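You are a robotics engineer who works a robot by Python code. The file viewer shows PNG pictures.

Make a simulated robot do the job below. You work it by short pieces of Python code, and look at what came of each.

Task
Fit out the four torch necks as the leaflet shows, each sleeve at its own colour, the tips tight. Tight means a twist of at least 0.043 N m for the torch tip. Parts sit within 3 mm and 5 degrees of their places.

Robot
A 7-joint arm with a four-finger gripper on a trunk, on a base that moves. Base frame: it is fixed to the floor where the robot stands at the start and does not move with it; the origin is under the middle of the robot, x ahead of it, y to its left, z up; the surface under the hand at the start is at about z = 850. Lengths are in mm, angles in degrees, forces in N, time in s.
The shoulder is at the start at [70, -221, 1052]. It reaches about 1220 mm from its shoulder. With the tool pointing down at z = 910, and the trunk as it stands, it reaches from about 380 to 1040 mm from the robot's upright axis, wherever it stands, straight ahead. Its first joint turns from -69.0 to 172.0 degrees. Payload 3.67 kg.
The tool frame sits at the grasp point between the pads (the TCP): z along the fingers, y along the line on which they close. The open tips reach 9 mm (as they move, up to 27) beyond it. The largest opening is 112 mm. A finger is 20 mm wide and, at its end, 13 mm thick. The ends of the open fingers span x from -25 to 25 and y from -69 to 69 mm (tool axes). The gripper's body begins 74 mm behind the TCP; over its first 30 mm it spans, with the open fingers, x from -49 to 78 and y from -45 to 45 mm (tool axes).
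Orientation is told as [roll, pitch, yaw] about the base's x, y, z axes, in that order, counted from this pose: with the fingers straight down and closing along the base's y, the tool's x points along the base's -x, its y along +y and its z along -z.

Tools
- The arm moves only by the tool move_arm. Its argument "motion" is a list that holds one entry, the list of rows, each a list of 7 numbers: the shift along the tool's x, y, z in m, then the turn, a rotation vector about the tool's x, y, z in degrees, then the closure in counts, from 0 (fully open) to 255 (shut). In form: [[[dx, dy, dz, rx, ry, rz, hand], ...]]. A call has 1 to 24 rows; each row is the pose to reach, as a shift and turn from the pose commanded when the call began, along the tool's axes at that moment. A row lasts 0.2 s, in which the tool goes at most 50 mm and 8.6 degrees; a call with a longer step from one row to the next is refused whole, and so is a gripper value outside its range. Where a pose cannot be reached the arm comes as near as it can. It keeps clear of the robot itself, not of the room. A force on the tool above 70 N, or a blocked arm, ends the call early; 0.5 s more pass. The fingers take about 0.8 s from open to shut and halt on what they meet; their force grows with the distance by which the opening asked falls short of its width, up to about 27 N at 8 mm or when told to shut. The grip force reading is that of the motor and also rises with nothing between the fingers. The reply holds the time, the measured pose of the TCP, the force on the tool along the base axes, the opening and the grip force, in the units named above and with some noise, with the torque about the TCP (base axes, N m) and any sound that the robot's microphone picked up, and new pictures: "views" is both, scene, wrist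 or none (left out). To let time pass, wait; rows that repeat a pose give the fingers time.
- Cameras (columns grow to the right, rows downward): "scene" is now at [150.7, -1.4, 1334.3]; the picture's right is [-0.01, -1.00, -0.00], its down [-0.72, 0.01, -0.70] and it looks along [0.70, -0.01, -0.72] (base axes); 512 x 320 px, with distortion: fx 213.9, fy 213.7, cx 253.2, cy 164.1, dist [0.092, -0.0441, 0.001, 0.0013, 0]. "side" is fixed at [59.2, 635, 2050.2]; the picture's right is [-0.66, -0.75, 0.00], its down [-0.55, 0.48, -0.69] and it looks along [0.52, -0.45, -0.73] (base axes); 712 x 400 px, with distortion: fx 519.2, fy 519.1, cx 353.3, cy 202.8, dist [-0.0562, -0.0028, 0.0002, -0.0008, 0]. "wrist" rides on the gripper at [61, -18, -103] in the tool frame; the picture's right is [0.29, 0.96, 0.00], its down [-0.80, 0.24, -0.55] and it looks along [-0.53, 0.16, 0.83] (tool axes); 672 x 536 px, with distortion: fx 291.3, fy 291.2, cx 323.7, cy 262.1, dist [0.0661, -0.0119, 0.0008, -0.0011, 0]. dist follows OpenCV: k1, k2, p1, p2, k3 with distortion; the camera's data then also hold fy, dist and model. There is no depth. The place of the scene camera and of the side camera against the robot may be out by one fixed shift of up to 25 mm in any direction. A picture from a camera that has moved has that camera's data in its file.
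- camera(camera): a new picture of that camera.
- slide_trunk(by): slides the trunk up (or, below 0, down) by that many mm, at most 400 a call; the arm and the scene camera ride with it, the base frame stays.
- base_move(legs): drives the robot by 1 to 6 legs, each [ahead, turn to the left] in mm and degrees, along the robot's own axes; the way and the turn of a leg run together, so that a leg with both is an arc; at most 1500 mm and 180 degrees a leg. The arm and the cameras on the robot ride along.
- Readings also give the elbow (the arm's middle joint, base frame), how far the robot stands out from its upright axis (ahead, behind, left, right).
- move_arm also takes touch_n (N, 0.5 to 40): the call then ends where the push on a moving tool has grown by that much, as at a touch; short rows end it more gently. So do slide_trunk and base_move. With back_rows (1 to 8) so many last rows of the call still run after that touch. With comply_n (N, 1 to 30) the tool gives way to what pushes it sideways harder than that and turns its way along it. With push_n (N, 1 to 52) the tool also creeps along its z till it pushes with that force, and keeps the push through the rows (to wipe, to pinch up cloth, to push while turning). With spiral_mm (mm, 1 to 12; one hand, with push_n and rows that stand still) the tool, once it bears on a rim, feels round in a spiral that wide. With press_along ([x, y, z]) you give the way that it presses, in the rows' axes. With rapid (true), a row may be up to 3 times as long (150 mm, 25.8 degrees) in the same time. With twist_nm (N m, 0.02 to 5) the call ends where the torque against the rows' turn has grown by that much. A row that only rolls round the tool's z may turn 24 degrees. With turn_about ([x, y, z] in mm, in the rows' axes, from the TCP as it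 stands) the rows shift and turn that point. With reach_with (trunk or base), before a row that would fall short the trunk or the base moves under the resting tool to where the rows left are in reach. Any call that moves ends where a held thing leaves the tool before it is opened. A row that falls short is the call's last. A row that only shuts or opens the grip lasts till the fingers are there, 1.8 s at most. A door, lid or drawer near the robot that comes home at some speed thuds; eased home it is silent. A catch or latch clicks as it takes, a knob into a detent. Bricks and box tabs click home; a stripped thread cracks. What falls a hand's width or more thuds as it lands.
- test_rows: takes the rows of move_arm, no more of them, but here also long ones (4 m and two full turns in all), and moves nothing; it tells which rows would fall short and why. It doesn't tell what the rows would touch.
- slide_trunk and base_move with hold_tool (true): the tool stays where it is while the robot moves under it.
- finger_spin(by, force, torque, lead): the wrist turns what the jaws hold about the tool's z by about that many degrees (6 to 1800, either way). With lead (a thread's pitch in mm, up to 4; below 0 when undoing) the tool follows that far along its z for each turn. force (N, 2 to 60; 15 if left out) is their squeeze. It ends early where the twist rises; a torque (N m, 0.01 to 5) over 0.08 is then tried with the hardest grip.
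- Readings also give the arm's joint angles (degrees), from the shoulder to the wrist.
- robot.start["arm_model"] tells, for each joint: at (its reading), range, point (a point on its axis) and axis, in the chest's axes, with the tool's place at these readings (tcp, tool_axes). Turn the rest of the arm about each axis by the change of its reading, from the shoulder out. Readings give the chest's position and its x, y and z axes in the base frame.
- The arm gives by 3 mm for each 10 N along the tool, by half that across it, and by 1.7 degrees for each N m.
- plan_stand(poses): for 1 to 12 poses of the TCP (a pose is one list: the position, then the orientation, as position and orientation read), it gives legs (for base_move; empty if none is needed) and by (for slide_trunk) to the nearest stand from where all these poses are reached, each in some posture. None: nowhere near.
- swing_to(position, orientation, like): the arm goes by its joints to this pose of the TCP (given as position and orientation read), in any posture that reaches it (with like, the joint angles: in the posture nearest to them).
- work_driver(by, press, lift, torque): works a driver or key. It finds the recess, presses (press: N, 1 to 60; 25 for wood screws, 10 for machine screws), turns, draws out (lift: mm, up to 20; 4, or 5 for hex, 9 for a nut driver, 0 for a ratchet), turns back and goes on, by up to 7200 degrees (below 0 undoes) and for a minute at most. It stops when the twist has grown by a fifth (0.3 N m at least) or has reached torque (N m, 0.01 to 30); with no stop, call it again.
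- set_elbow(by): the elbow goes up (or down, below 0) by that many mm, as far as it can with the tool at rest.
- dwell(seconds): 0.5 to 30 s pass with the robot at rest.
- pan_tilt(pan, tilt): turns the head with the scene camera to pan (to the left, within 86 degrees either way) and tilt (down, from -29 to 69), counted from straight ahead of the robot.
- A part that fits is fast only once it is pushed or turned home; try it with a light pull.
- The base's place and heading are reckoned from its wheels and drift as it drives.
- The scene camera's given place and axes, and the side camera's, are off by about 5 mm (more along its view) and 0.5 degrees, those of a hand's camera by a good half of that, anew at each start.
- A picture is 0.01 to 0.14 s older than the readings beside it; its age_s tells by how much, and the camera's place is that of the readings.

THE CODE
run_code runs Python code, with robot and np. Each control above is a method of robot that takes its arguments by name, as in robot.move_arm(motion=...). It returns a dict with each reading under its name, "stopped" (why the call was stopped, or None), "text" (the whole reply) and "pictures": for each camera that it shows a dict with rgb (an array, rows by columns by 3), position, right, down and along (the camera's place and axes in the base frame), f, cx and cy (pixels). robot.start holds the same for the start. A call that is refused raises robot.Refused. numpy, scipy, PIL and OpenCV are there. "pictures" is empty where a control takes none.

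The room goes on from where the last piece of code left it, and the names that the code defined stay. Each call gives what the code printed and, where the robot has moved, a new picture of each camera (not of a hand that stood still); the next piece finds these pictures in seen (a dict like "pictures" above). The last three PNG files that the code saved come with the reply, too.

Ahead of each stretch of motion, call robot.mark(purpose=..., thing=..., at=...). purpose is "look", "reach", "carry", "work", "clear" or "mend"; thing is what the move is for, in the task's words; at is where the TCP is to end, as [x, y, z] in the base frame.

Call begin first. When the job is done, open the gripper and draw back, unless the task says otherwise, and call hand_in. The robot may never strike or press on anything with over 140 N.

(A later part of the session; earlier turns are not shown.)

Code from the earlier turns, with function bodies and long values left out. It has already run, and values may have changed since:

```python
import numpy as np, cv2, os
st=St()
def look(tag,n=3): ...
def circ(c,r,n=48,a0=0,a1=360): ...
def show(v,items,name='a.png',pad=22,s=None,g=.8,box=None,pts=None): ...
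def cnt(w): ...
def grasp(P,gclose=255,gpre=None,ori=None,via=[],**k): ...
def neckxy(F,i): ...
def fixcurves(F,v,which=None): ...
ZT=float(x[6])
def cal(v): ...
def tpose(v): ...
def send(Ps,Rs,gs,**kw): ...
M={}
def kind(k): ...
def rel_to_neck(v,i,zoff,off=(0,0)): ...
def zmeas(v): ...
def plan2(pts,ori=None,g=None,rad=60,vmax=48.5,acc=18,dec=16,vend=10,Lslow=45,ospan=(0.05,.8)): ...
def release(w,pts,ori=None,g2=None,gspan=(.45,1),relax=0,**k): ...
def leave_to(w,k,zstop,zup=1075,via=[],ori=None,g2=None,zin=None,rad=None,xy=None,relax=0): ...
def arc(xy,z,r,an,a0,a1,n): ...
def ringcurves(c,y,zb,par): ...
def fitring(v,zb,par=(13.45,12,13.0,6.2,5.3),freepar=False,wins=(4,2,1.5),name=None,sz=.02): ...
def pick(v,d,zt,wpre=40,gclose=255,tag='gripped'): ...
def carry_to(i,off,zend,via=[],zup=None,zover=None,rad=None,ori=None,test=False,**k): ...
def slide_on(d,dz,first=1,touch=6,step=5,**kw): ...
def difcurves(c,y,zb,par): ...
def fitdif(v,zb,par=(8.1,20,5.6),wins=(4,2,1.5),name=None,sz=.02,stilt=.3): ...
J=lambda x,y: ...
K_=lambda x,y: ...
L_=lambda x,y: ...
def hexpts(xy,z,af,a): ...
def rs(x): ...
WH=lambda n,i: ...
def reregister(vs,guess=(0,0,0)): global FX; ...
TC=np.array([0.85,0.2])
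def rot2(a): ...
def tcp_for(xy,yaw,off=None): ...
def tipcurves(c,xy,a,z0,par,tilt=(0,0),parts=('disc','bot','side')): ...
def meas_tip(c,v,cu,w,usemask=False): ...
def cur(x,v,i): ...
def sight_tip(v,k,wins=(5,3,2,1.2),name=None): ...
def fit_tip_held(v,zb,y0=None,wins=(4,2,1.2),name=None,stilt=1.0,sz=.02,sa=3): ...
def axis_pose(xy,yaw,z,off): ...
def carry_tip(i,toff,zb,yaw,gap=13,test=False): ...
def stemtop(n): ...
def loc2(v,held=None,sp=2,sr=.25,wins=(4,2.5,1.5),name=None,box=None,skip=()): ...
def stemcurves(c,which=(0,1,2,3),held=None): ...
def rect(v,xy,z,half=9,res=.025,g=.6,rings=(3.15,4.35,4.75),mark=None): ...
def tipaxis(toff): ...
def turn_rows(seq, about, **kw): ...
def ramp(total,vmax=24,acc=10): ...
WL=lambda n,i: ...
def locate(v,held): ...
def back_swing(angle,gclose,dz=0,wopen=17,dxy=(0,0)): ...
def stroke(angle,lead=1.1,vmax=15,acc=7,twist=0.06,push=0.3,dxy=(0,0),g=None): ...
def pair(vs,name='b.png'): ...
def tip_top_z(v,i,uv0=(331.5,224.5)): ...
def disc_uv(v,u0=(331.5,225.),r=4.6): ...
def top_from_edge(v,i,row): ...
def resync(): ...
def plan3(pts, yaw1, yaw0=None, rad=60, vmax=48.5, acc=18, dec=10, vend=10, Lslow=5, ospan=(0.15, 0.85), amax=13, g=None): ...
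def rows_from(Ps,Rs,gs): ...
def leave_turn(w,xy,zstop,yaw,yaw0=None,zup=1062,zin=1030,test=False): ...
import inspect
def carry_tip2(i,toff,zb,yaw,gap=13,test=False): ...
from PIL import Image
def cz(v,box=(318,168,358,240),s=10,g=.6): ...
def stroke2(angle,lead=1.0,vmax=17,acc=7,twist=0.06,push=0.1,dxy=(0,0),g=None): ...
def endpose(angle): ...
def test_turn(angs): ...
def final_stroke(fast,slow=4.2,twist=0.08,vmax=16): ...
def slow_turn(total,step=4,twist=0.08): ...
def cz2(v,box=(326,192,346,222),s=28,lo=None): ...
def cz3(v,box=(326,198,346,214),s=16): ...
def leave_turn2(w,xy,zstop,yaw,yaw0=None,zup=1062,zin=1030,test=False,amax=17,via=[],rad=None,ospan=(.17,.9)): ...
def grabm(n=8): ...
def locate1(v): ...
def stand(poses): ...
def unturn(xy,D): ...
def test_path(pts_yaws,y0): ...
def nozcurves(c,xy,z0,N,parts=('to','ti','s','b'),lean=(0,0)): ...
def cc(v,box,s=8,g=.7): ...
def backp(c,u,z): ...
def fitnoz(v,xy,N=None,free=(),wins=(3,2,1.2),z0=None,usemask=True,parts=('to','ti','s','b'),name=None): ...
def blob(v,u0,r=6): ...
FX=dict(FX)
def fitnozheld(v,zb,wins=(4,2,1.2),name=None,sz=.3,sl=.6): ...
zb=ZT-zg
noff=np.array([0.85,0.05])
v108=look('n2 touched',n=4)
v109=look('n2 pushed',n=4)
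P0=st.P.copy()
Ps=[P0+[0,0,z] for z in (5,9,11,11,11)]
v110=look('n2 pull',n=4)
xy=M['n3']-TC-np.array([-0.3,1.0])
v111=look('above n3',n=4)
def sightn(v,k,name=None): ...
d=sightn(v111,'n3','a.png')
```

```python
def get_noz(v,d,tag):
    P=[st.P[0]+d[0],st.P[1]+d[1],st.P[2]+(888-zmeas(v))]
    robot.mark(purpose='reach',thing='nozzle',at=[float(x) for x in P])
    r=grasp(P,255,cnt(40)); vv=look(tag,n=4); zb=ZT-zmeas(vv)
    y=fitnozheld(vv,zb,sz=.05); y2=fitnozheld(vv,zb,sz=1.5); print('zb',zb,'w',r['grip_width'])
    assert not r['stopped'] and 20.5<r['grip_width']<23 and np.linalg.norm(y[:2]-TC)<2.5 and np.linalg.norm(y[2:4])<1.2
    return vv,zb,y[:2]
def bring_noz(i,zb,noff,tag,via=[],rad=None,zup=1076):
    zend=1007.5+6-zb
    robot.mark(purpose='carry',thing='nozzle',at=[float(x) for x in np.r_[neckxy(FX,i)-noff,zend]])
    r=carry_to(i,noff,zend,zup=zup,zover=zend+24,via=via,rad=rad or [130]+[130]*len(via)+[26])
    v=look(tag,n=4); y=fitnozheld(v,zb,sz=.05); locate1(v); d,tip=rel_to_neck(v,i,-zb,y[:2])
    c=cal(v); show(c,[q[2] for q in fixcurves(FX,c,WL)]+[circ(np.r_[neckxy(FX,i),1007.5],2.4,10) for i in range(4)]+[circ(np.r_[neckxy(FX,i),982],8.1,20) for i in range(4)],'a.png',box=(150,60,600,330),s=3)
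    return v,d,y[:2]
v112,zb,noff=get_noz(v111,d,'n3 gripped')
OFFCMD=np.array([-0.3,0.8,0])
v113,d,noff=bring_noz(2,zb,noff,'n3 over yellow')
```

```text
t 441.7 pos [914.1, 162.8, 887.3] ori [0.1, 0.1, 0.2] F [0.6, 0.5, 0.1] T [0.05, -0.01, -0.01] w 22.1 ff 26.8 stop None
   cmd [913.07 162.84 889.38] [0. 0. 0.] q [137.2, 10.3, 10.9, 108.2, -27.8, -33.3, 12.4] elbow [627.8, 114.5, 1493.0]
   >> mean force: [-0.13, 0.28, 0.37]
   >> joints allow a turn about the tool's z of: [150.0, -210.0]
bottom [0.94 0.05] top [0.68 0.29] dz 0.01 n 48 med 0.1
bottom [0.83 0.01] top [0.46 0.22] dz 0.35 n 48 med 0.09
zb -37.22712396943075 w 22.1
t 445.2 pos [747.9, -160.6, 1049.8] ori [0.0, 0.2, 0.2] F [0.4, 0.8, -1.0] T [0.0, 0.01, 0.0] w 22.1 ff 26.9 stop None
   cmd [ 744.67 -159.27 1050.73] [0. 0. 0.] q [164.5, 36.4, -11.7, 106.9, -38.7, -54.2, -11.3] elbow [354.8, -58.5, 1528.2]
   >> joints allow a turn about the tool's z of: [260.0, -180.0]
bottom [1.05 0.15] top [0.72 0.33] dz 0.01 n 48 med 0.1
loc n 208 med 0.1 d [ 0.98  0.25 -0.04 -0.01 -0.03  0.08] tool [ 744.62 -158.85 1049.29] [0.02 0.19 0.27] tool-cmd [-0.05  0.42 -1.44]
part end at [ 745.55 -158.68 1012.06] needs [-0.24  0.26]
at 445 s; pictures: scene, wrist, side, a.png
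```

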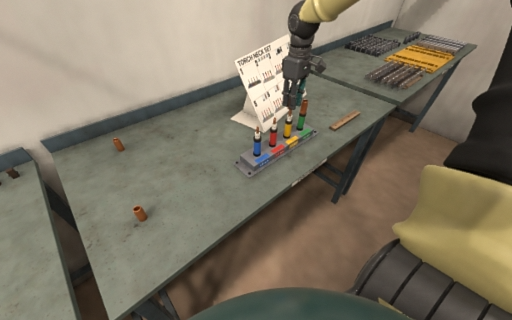

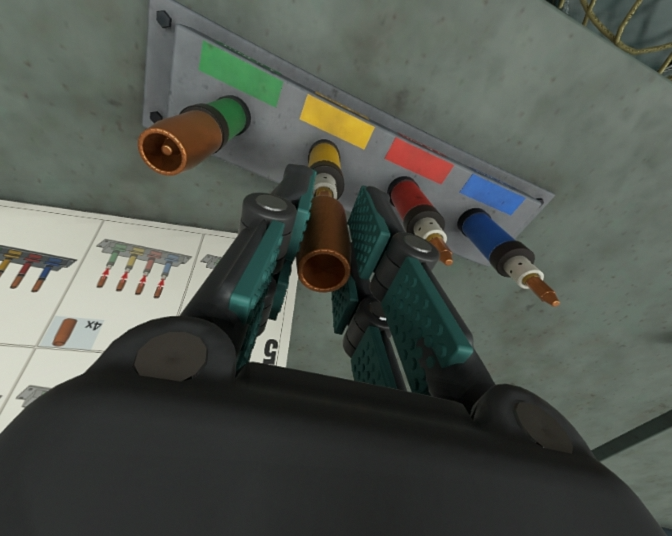

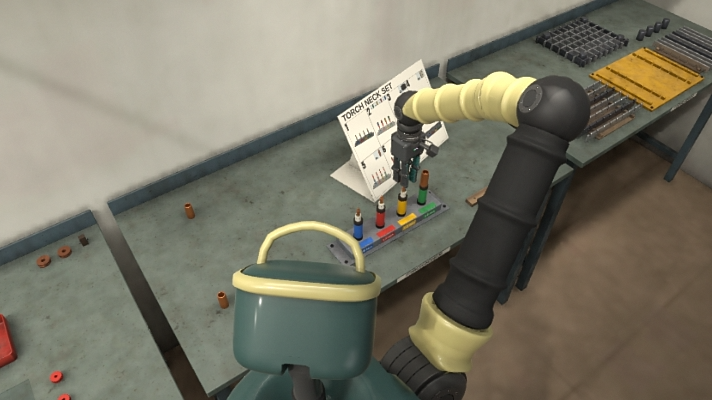

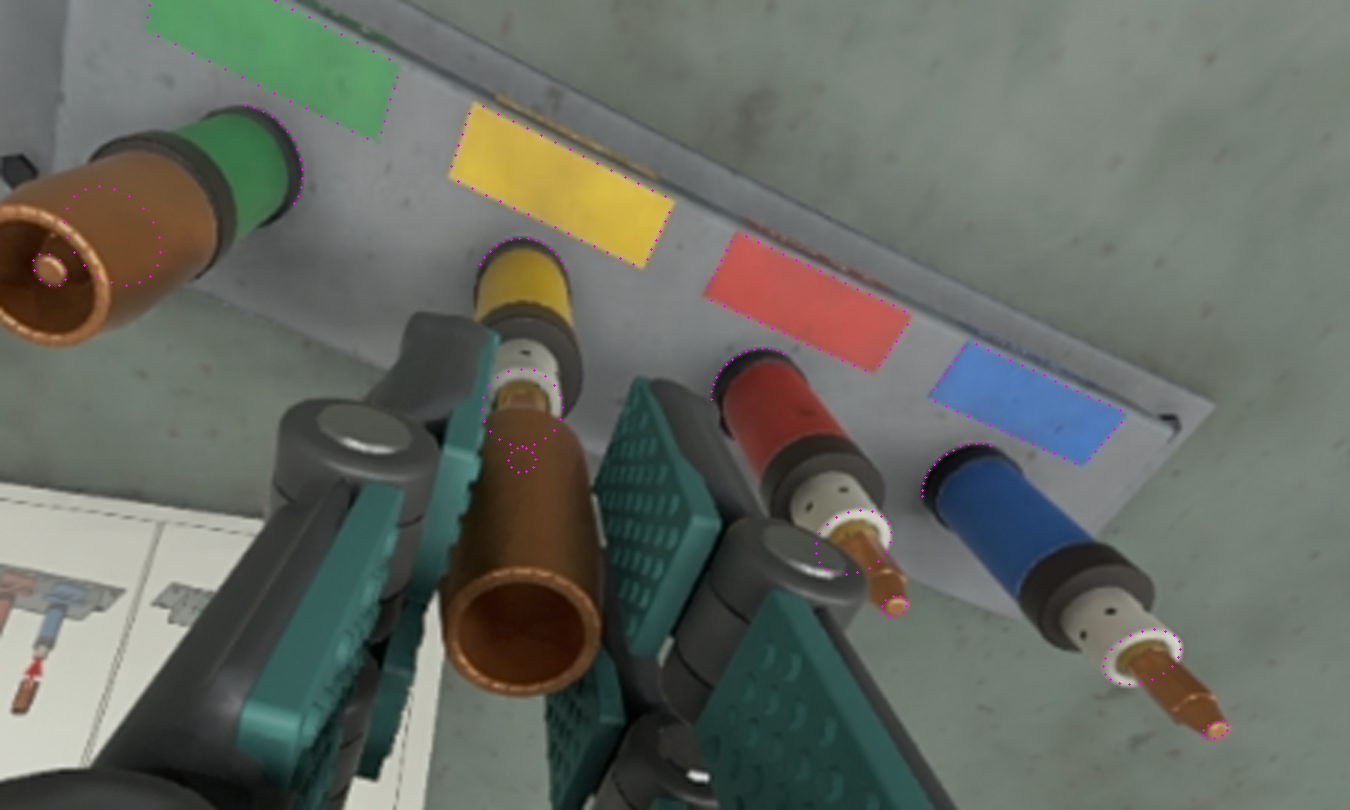

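```python
def home_noz(i,v,d,zb,noff,tag,over=6):
    zbot=tpose(v)[0][2]+zb
    robot.mark(purpose='carry',thing='nozzle',at=[float(st.P[0]+d[0]),float(st.P[1]+d[1]),float(962-zb)])
    P0=st.P.copy(); dz=zbot-962
    zs=list(np.linspace(0,dz-10,int(np.ceil((dz-10)/5))+1)[1:])+list(np.linspace(dz-10,dz+over,6)[1:])
    Ps=[P0+[d[0]*min(1,(k+1)/2),d[1]*min(1,(k+1)/2),-z] for k,z in enumerate(zs)]
    r=send(Ps,[st.R]*len(Ps),[st.g]*len(Ps),touch_n=22)
    vv=look(tag,n=4); y=fitnozheld(vv,zb,sz=1.5); locate1(vv); rel_to_neck(vv,i,-zb,noff)
    Image.fromarray(np.hstack([cc(vv,(280,130,380,310),5),cc(v109,(280,130,380,310),5)])).save('a.png'); return vv
v114=home_noz(2,v113,d,zb,noff,'n3 pushed')
```

```text
t 448.3 pos [745.2, -158.5, 998.9] ori [-0.3, -0.2, 0.1] F [0.8, -1.5, 14.0] T [-0.03, -0.04, 0.01] w 22.1 ff 27.0 stop None
   cmd [ 744.44 -159.01  994.66] [0. 0. 0.] q [160.7, 37.4, -12.1, 108.3, -40.8, -48.6, -10.0] elbow [375.1, -66.9, 1516.3]
   >> joints allow a turn about the tool's z of: [270.0, -180.0]
   >> heard: snap
bottom [ 0.66 -0.03] top [1.13 0.2 ] dz -0.12 n 48 med 0.1
loc n 199 med 0.1 d [ 1.72 -0.78  0.   -0.   -0.01  0.07] tool [ 744.21 -158.3   999.49] [-0.22 -0.36  0.27] tool-cmd [-0.23  0.71  4.83]
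part end at [ 745.5  -158.28  962.27] needs [-0.18 -0.14]
at 448 s; pictures: scene, wrist, side, a.png
```

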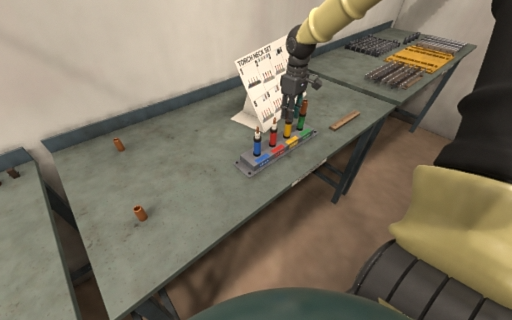

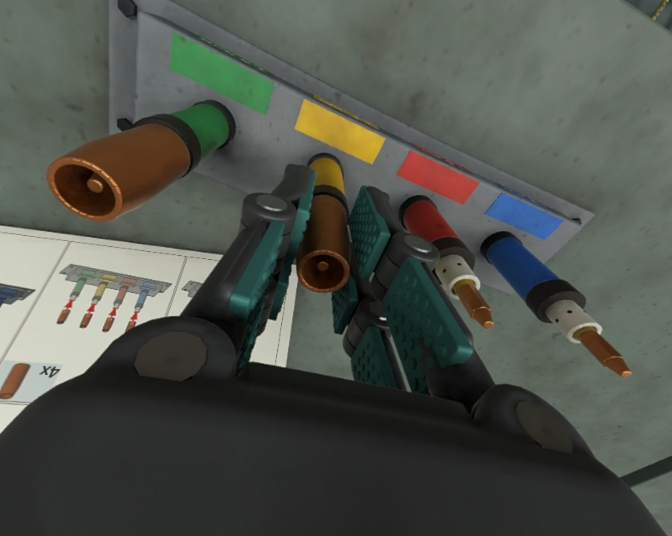

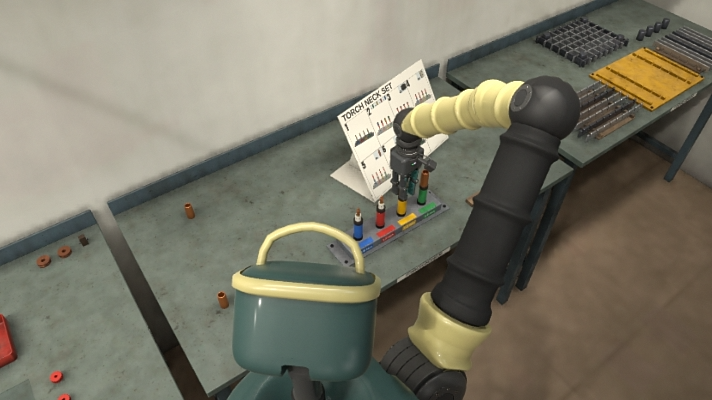

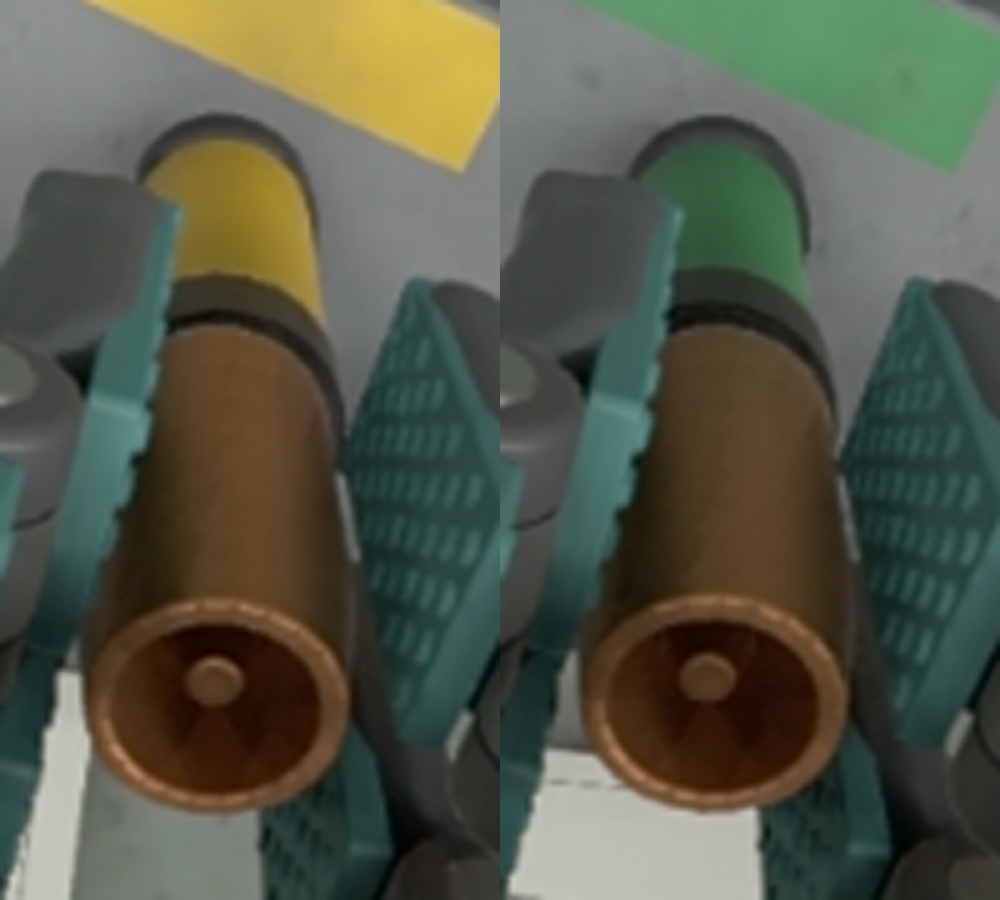

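```python
xy=M['n1']-TC-np.array([0.3,0.5])
robot.mark(purpose='reach',thing='nozzle',at=[float(xy[0]),float(xy[1]),950.])
def leave_noz(xy,zstop=950,relax=5,w=38,via=[],rad=None,zin=1040,test=False,zup=1072):
    g=cnt(w); P0=st.P.copy(); g0=st.g; st.P=P0+[0,0,relax]
    Ps,Rs,gs=plan2([(P0[0],P0[1],zup)]+via+[(xy[0],xy[1],zin),(xy[0],xy[1],zstop)],[0,0,0],g=g,rad=rad or [28]+[120]*len(via)+[80],acc=18,dec=13,vend=12,Lslow=0)
    st.P=P0; Ps=[P0+[0,0,relax]]*2+Ps; Rs=[st.R]*2+Rs; gs=[g0,g]+gs
    if test: print(len(Ps)); print(np.array(Ps).round(0)); print(robot.test_rows(motion=[rows_from(Ps,Rs,gs)[:24]])['text']); return
    assert len(Ps)<=24,len(Ps)
    return send(Ps,Rs,gs)
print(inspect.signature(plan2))
t=leave_noz(xy,test=True)
```

```text
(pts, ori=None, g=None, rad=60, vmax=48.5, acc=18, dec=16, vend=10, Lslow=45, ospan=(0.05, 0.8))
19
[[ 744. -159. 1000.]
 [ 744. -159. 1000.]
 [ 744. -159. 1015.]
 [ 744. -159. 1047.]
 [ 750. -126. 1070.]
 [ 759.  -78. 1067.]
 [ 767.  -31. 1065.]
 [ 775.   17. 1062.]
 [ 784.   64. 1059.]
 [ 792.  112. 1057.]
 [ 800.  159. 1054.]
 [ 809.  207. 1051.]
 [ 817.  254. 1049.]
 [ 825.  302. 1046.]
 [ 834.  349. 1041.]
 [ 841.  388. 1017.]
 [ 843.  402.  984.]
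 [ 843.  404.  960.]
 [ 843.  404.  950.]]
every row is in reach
at 448 s; pictures: scene, wrist, side
```

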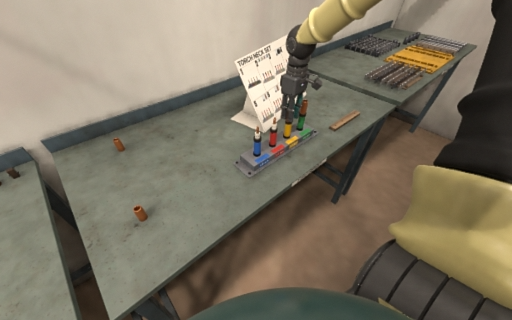

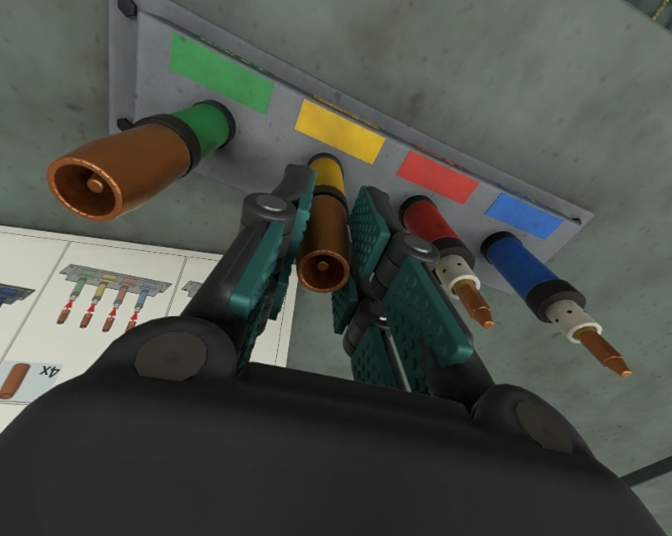

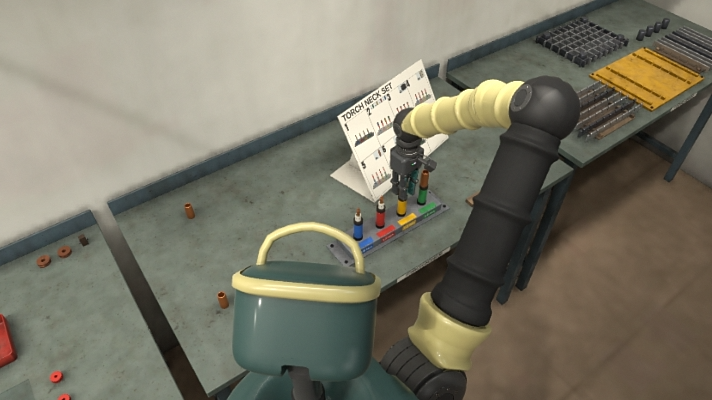

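```python
r=leave_noz(xy,zup=1080)
v115=look('above n1',n=4); d=sightn(v115,'n1','a.png')
```

```text
t 452.9 pos [842.4, 404.8, 946.8] ori [0.2, 0.1, 0.1] F [-1.3, -0.4, -0.6] T [0.0, 0.01, 0.0] w 36.8 ff 0.1 stop None
   cmd [843.4  403.87 950.  ] [0. 0. 0.] q [147.8, -5.8, 26.0, 118.1, -17.1, -31.6, 27.4] elbow [587.3, 284.0, 1560.5]
   >> joints allow a turn about the tool's z of: [40.0, -240.0]
noz [844.88 404.79] n 43 med 0.21
n1 moved [0.33 0.21] needs [ 1.26 -0.23] tool [842.77 404.81 948.47]
at 453 s; pictures: scene, wrist, side, a.png
```

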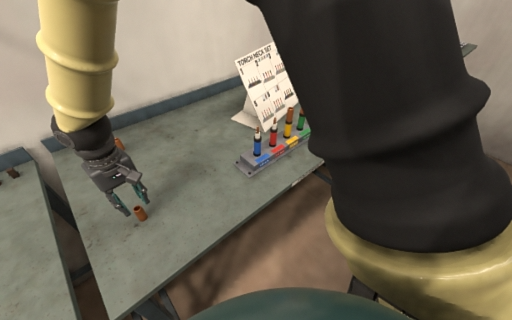

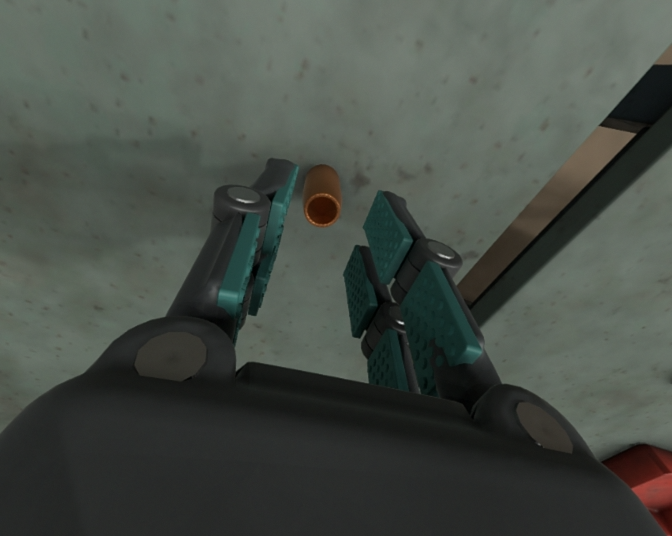

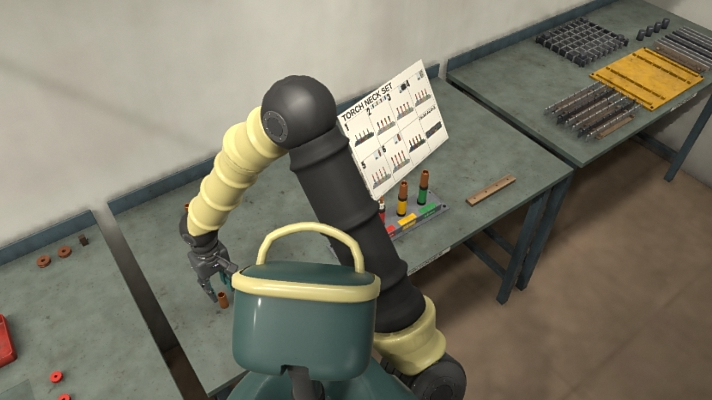

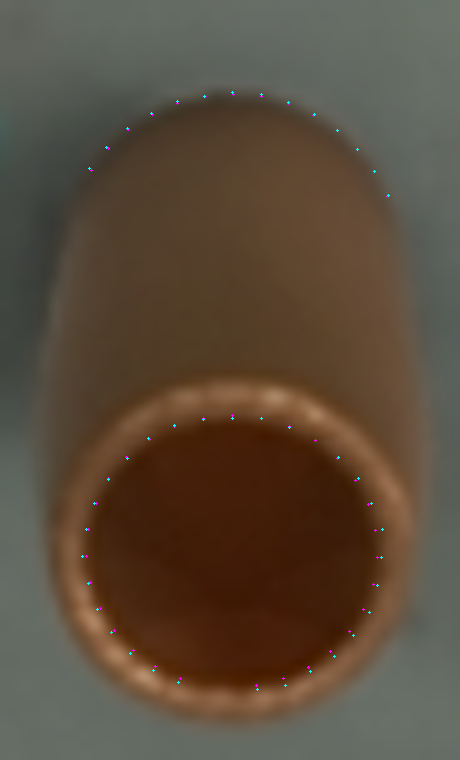

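```python
v116,zb,noff=get_noz(v115,d-np.array([0.4,0]),'n1 gripped')
OFFCMD=np.array([-0.2,0.6,0])
v117,d,noff=bring_noz(1,zb,noff,'n1 over red')
```

```text
t 454.7 pos [843.8, 404.2, 888.4] ori [0.2, 0.1, 0.1] F [1.5, -0.8, 0.8] T [0.02, -0.01, -0.05] w 21.5 ff 27.4 stop None
   cmd [844.26 403.65 890.37] [0. 0. 0.] q [142.7, -8.7, 23.9, 117.9, -17.6, -25.7, 27.7] elbow [630.7, 299.3, 1528.7]
   >> mean force: [-0.05, 0.26, 0.09]
   >> joints allow a turn about the tool's z of: [30.0, -240.0]
bottom [0.61 0.22] top [0.52 0.2 ] dz 0.0 n 48 med 0.1
bottom [ 0.59 -0.06] top [0.43 0.17] dz 0.13 n 49 med 0.1
zb -38.07896156323352 w 21.5
t 458.9 pos [752.9, -79.5, 1048.6] ori [-0.1, -0.2, 0.1] F [0.2, 0.2, -0.3] T [-0.02, -0.04, -0.01] w 21.5 ff 26.6 stop None
   cmd [ 753.41  -79.88 1051.58] [0. 0. 0.] q [164.6, 32.3, -7.8, 113.6, -37.8, -50.6, -4.4] elbow [366.1, -27.1, 1551.4]
   >> joints allow a turn about the tool's z of: [240.0, -190.0]
bottom [0.79 0.29] top [0.55 0.21] dz -0.0 n 48 med 0.09
loc n 197 med 0.1 d [ 1.9  -0.2  -0.65 -0.02 -0.02  0.08] tool [ 752.43  -78.94 1049.12] [-0.13 -0.12  0.26] tool-cmd [-0.98  0.94 -2.46]
part end at [ 753.3   -78.73 1011.05] needs [ 0.52 -0.34]
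at 459 s; pictures: scene, wrist, side, a.png
```

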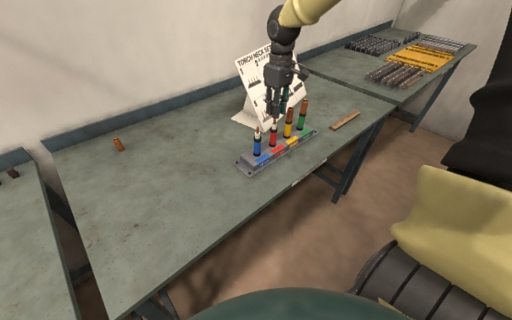

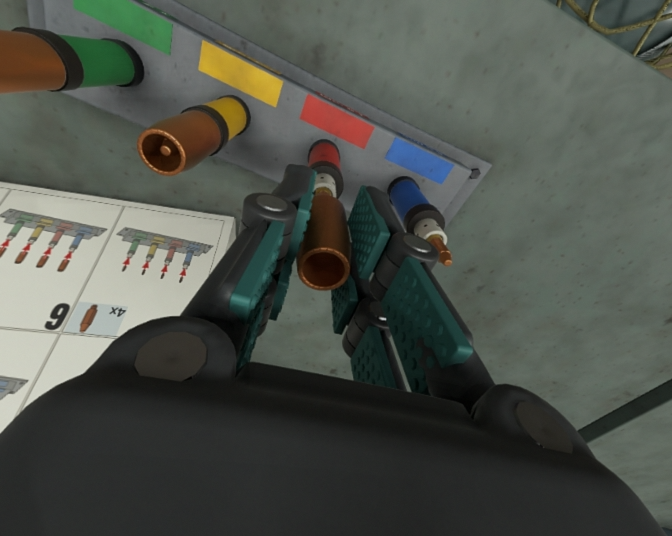

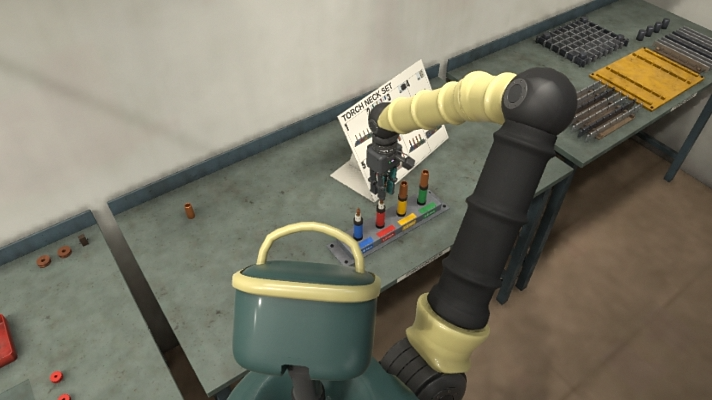

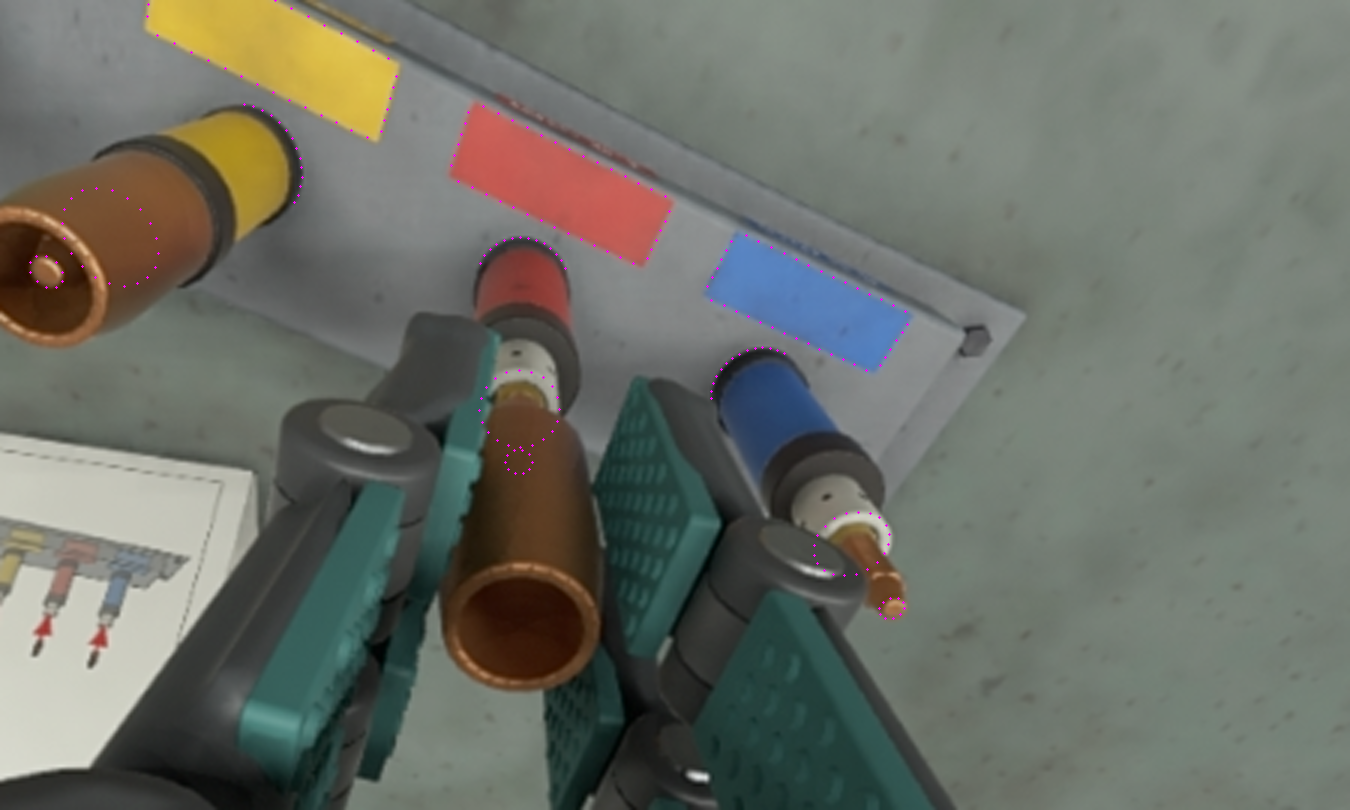

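```python
v118=home_noz(1,v117,d,zb,noff,'n1 pushed')
xy=M['n4']-TC-np.array([-0.5,0.7]); print(xy)
leave_noz(xy,zup=1080,test=True)
```

```text
t 461.9 pos [754.4, -80.7, 1000.6] ori [-0.1, -0.3, 0.1] F [3.9, -1.0, 12.8] T [0.02, -0.03, 0.01] w 21.5 ff 27.2 stop None
   cmd [753.93 -80.22 996.53] [0. 0. 0.] q [160.3, 32.8, -8.2, 114.7, -40.0, -45.3, -2.9] elbow [392.3, -37.1, 1539.2]
   >> joints allow a turn about the tool's z of: [250.0, -190.0]
   >> heard: snap
bottom [ 0.43 -0.05] top [0.83 0.07] dz -0.08 n 48 med 0.1
loc n 182 med 0.1 d [ 1.79 -1.41 -1.72 -0.05  0.03  0.15] tool [ 753.74  -79.   1000.44] [-0.24 -0.35  0.28] tool-cmd [-0.19  1.22  3.91]
part end at [754.76 -78.86 962.37] needs [-0.94 -0.2 ]
[1185.19  312.81]
20
[[ 754.  -80. 1002.]
 [ 754.  -80. 1002.]
 [ 754.  -80. 1016.]
 [ 754.  -80. 1046.]
 [ 771.  -65. 1078.]
 [ 805.  -33. 1075.]
 [ 840.   -2. 1072.]
 [ 874.   29. 1069.]
 [ 908.   61. 1066.]
 [ 943.   92. 1062.]
 [ 977.  123. 1059.]
 [1012.  155. 1056.]
 [1046.  186. 1053.]
 [1081.  218. 1050.]
 [1115.  249. 1047.]
 [1149.  280. 1040.]
 [1175.  304. 1013.]
 [1184.  312.  982.]
 [1185.  313.  960.]
 [1185.  313.  950.]]
every row is in reach
at 462 s; pictures: scene, wrist, side, a.png
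```

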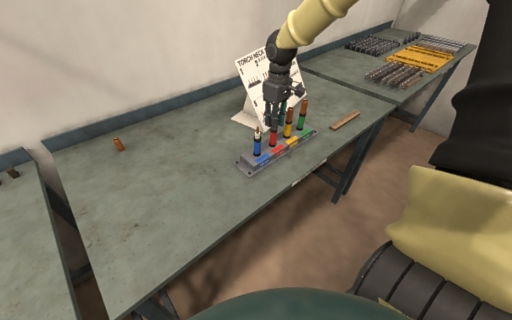

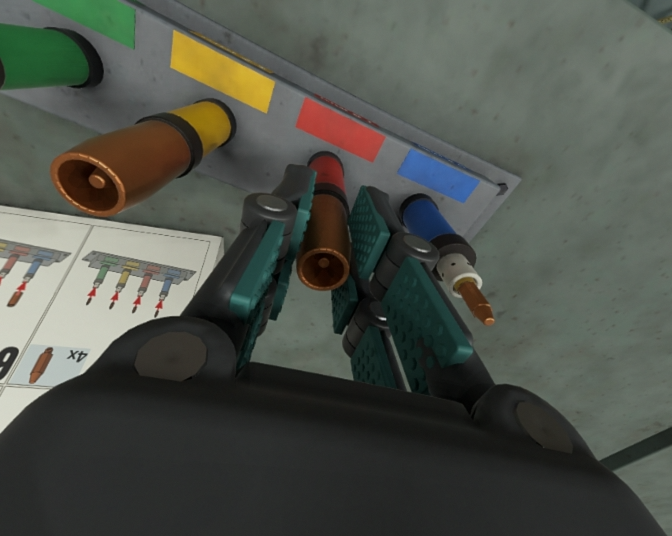

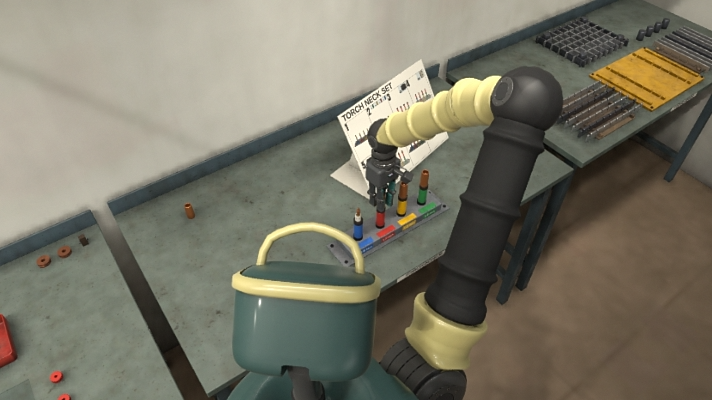

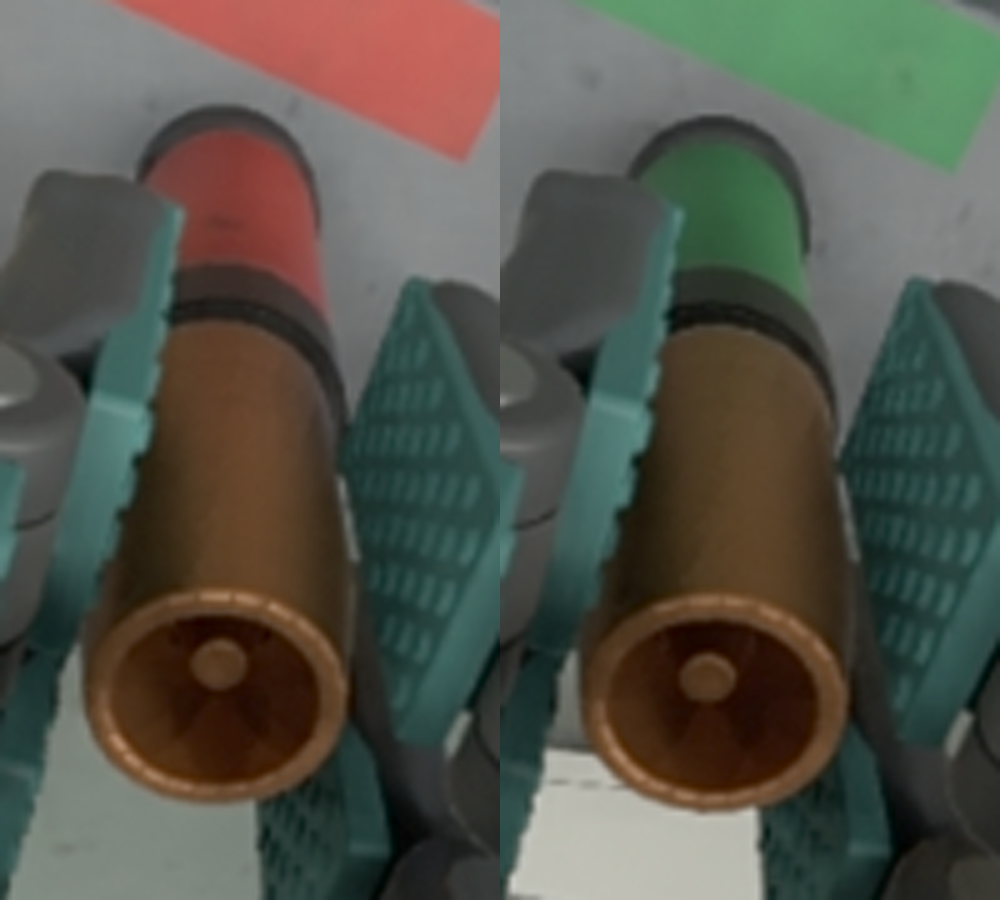

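```python
robot.mark(purpose='reach',thing='nozzle',at=[float(xy[0]),float(xy[1]),953.])
r=leave_noz(xy,zstop=953,zup=1082)
print(r['chest axes'])
v119=look('above n4',n=4); d=sightn(v119,'n4','a.png')
```

```text
t 466.5 pos [1185.1, 313.8, 950.1] ori [0.2, 0.0, 0.1] F [0.4, 0.2, 0.5] T [0.0, 0.02, -0.01] w 37.4 ff 0.1 stop None
   cmd [1185.19  312.81  953.  ] [0. 0. 0.] q [118.9, -4.7, 22.2, 58.7, -19.1, -63.0, 11.5] elbow [750.4, 233.8, 1362.5]
   >> joints allow a turn about the tool's z of: [170.0, -200.0]
[[0.9767, -0.2145, -0.0004], [0.2145, 0.9767, 0.0002], [0.0004, -0.0002, 1.0]]
noz [1187.96  310.86] n 39 med 0.1
n4 moved [ 2.42 -2.85] needs [ 2.11 -3.54] tool [1185.    314.2   950.11]
at 467 s; pictures: scene, wrist, side, a.png
```

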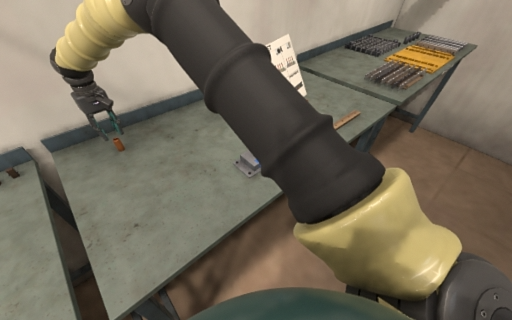

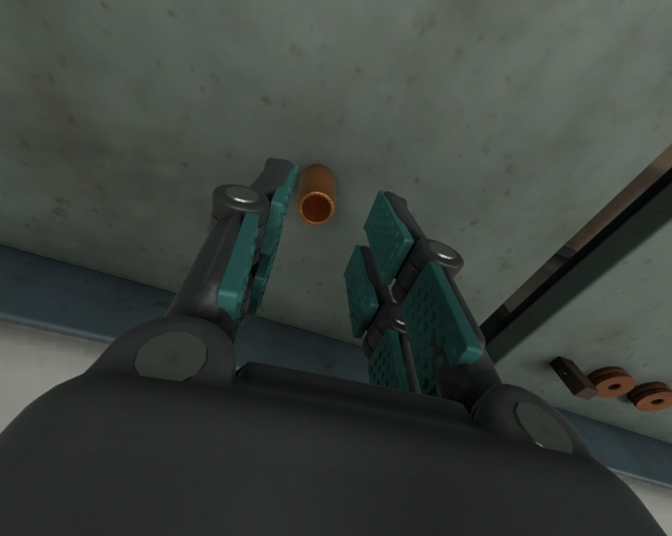

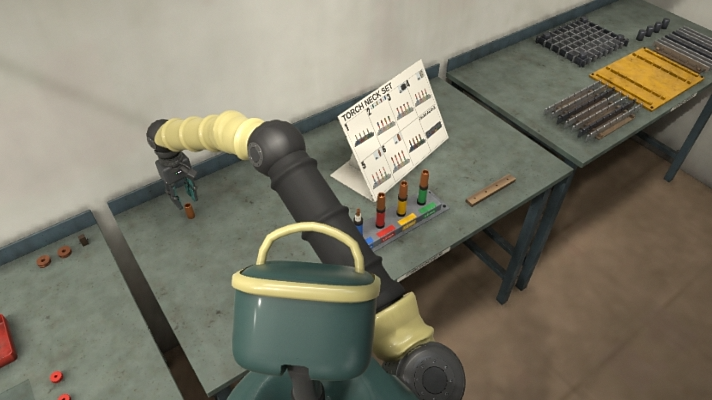

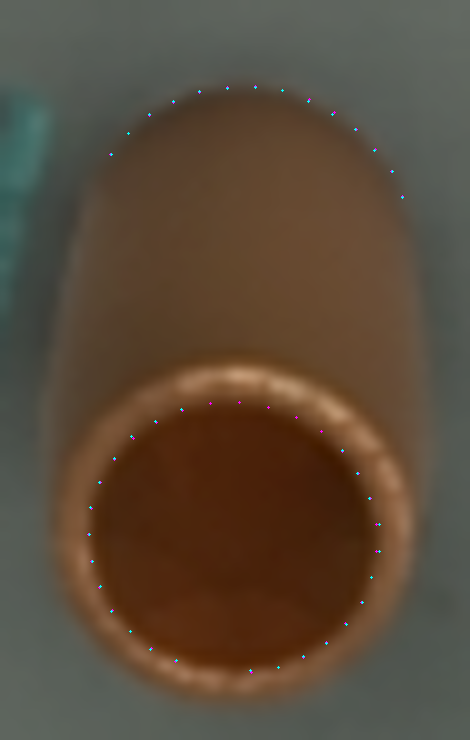

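```python
v120,zb,noff=get_noz(v119,d,'n4 gripped')
OFFCMD=np.array([-0.3,0.8,0])
st.P[2]-=2.3
v121,d,noff=bring_noz(0,zb,noff,'n4 over blue',zup=1070)
```

```text
t 468.4 pos [1186.8, 311.0, 889.6] ori [0.2, 0.0, 0.1] F [0.2, 0.3, 0.0] T [0.02, 0.04, -0.02] w 21.8 ff 26.5 stop None
   cmd [1187.3   309.27  890.9 ] [0. 0. 0.] q [115.0, -5.1, 20.9, 58.4, -19.4, -59.2, 11.4] elbow [762.9, 236.0, 1323.8]
   >> mean force: [0.38, -0.03, 0.06]
   >> joints allow a turn about the tool's z of: [180.0, -200.0]
bottom [1.33 0.15] top [1.04 0.16] dz 0.01 n 48 med 0.1
bottom [1.2  0.14] top [0.79 0.09] dz 0.38 n 48 med 0.08
zb -39.04426854663393 w 21.8
t 473.1 pos [761.2, 1.9, 1052.4] ori [0.0, 0.0, 0.2] F [0.2, 0.7, -0.9] T [0.01, 0.02, -0.04] w 21.8 ff 26.8 stop None
   cmd [ 761.28   -0.65 1052.54] [0. 0. 0.] q [164.1, 27.5, -2.9, 118.7, -35.4, -48.0, 1.7] elbow [386.0, 9.4, 1572.6]
   >> joints allow a turn about the tool's z of: [190.0, -200.0]
bottom [1.3  0.22] top [1.05 0.19] dz 0.01 n 49 med 0.11
loc n 156 med 0.1 d [ 1.74 -1.22 -0.97 -0.03  0.1   0.01] tool [ 760.51    0.73 1052.56] [-0.01 -0.02  0.27] tool-cmd [-0.78  1.38  0.02]
part end at [ 761.82    0.95 1013.52] needs [ 0.5  -0.66]
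at 473 s; pictures: scene, wrist, side, a.png
```

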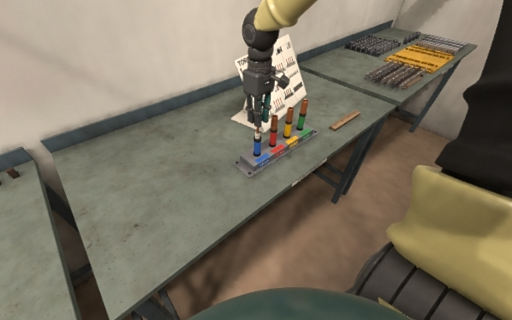

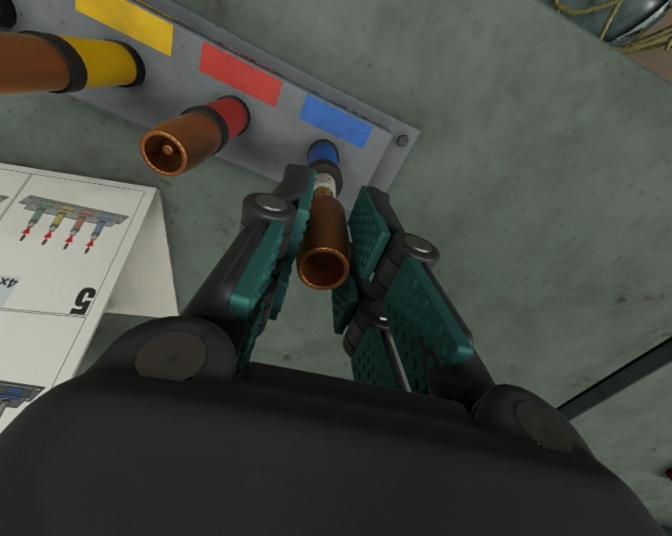

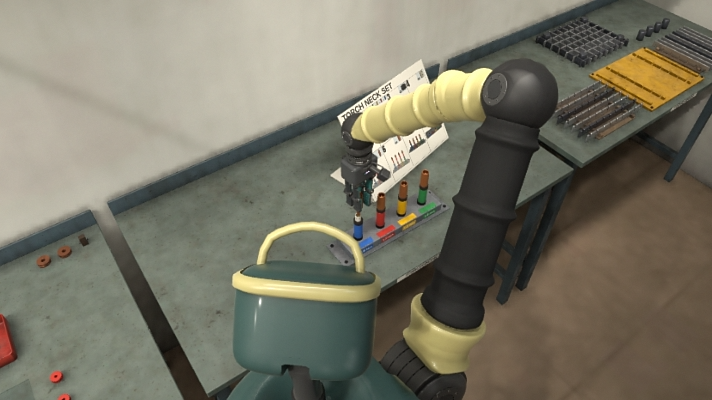

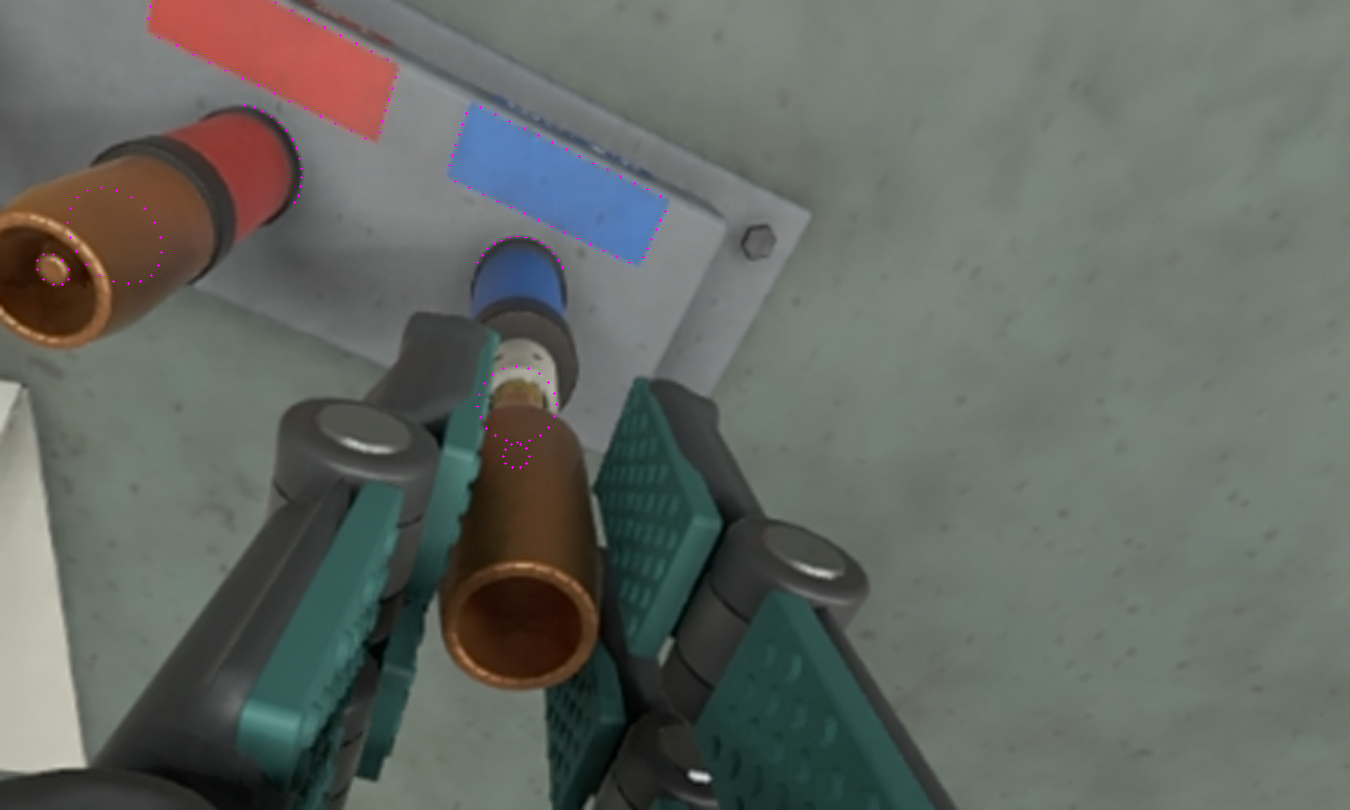

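```python
v122=home_noz(0,v121,d,zb,noff,'n4 pushed')
```

```text
t 476.2 pos [762.8, 0.8, 1000.6] ori [-0.1, -0.1, 0.3] F [-1.3, -1.1, 14.6] T [-0.03, 0.03, 0.0] w 21.8 ff 26.6 stop None
   cmd [761.78  -1.31 995.03] [0. 0. 0.] q [159.4, 27.4, -3.6, 119.9, -37.6, -42.0, 3.1] elbow [419.8, 2.3, 1560.1]
   >> joints allow a turn about the tool's z of: [210.0, -200.0]
   >> heard: snap
bottom [0.77 0.07] top [1.64 0.23] dz -0.05 n 50 med 0.11
loc n 141 med 0.1 d [ 0.06 -1.31 -0.54 -0.01 -0.01  0.12] tool [ 760.81    0.61 1001.36] [-0.04 -0.12  0.37] tool-cmd [-0.97  1.92  6.33]
part end at [762.2    0.81 962.31] needs [ 0.12 -0.51]
at 476 s; pictures: scene, wrist, side, a.png
```

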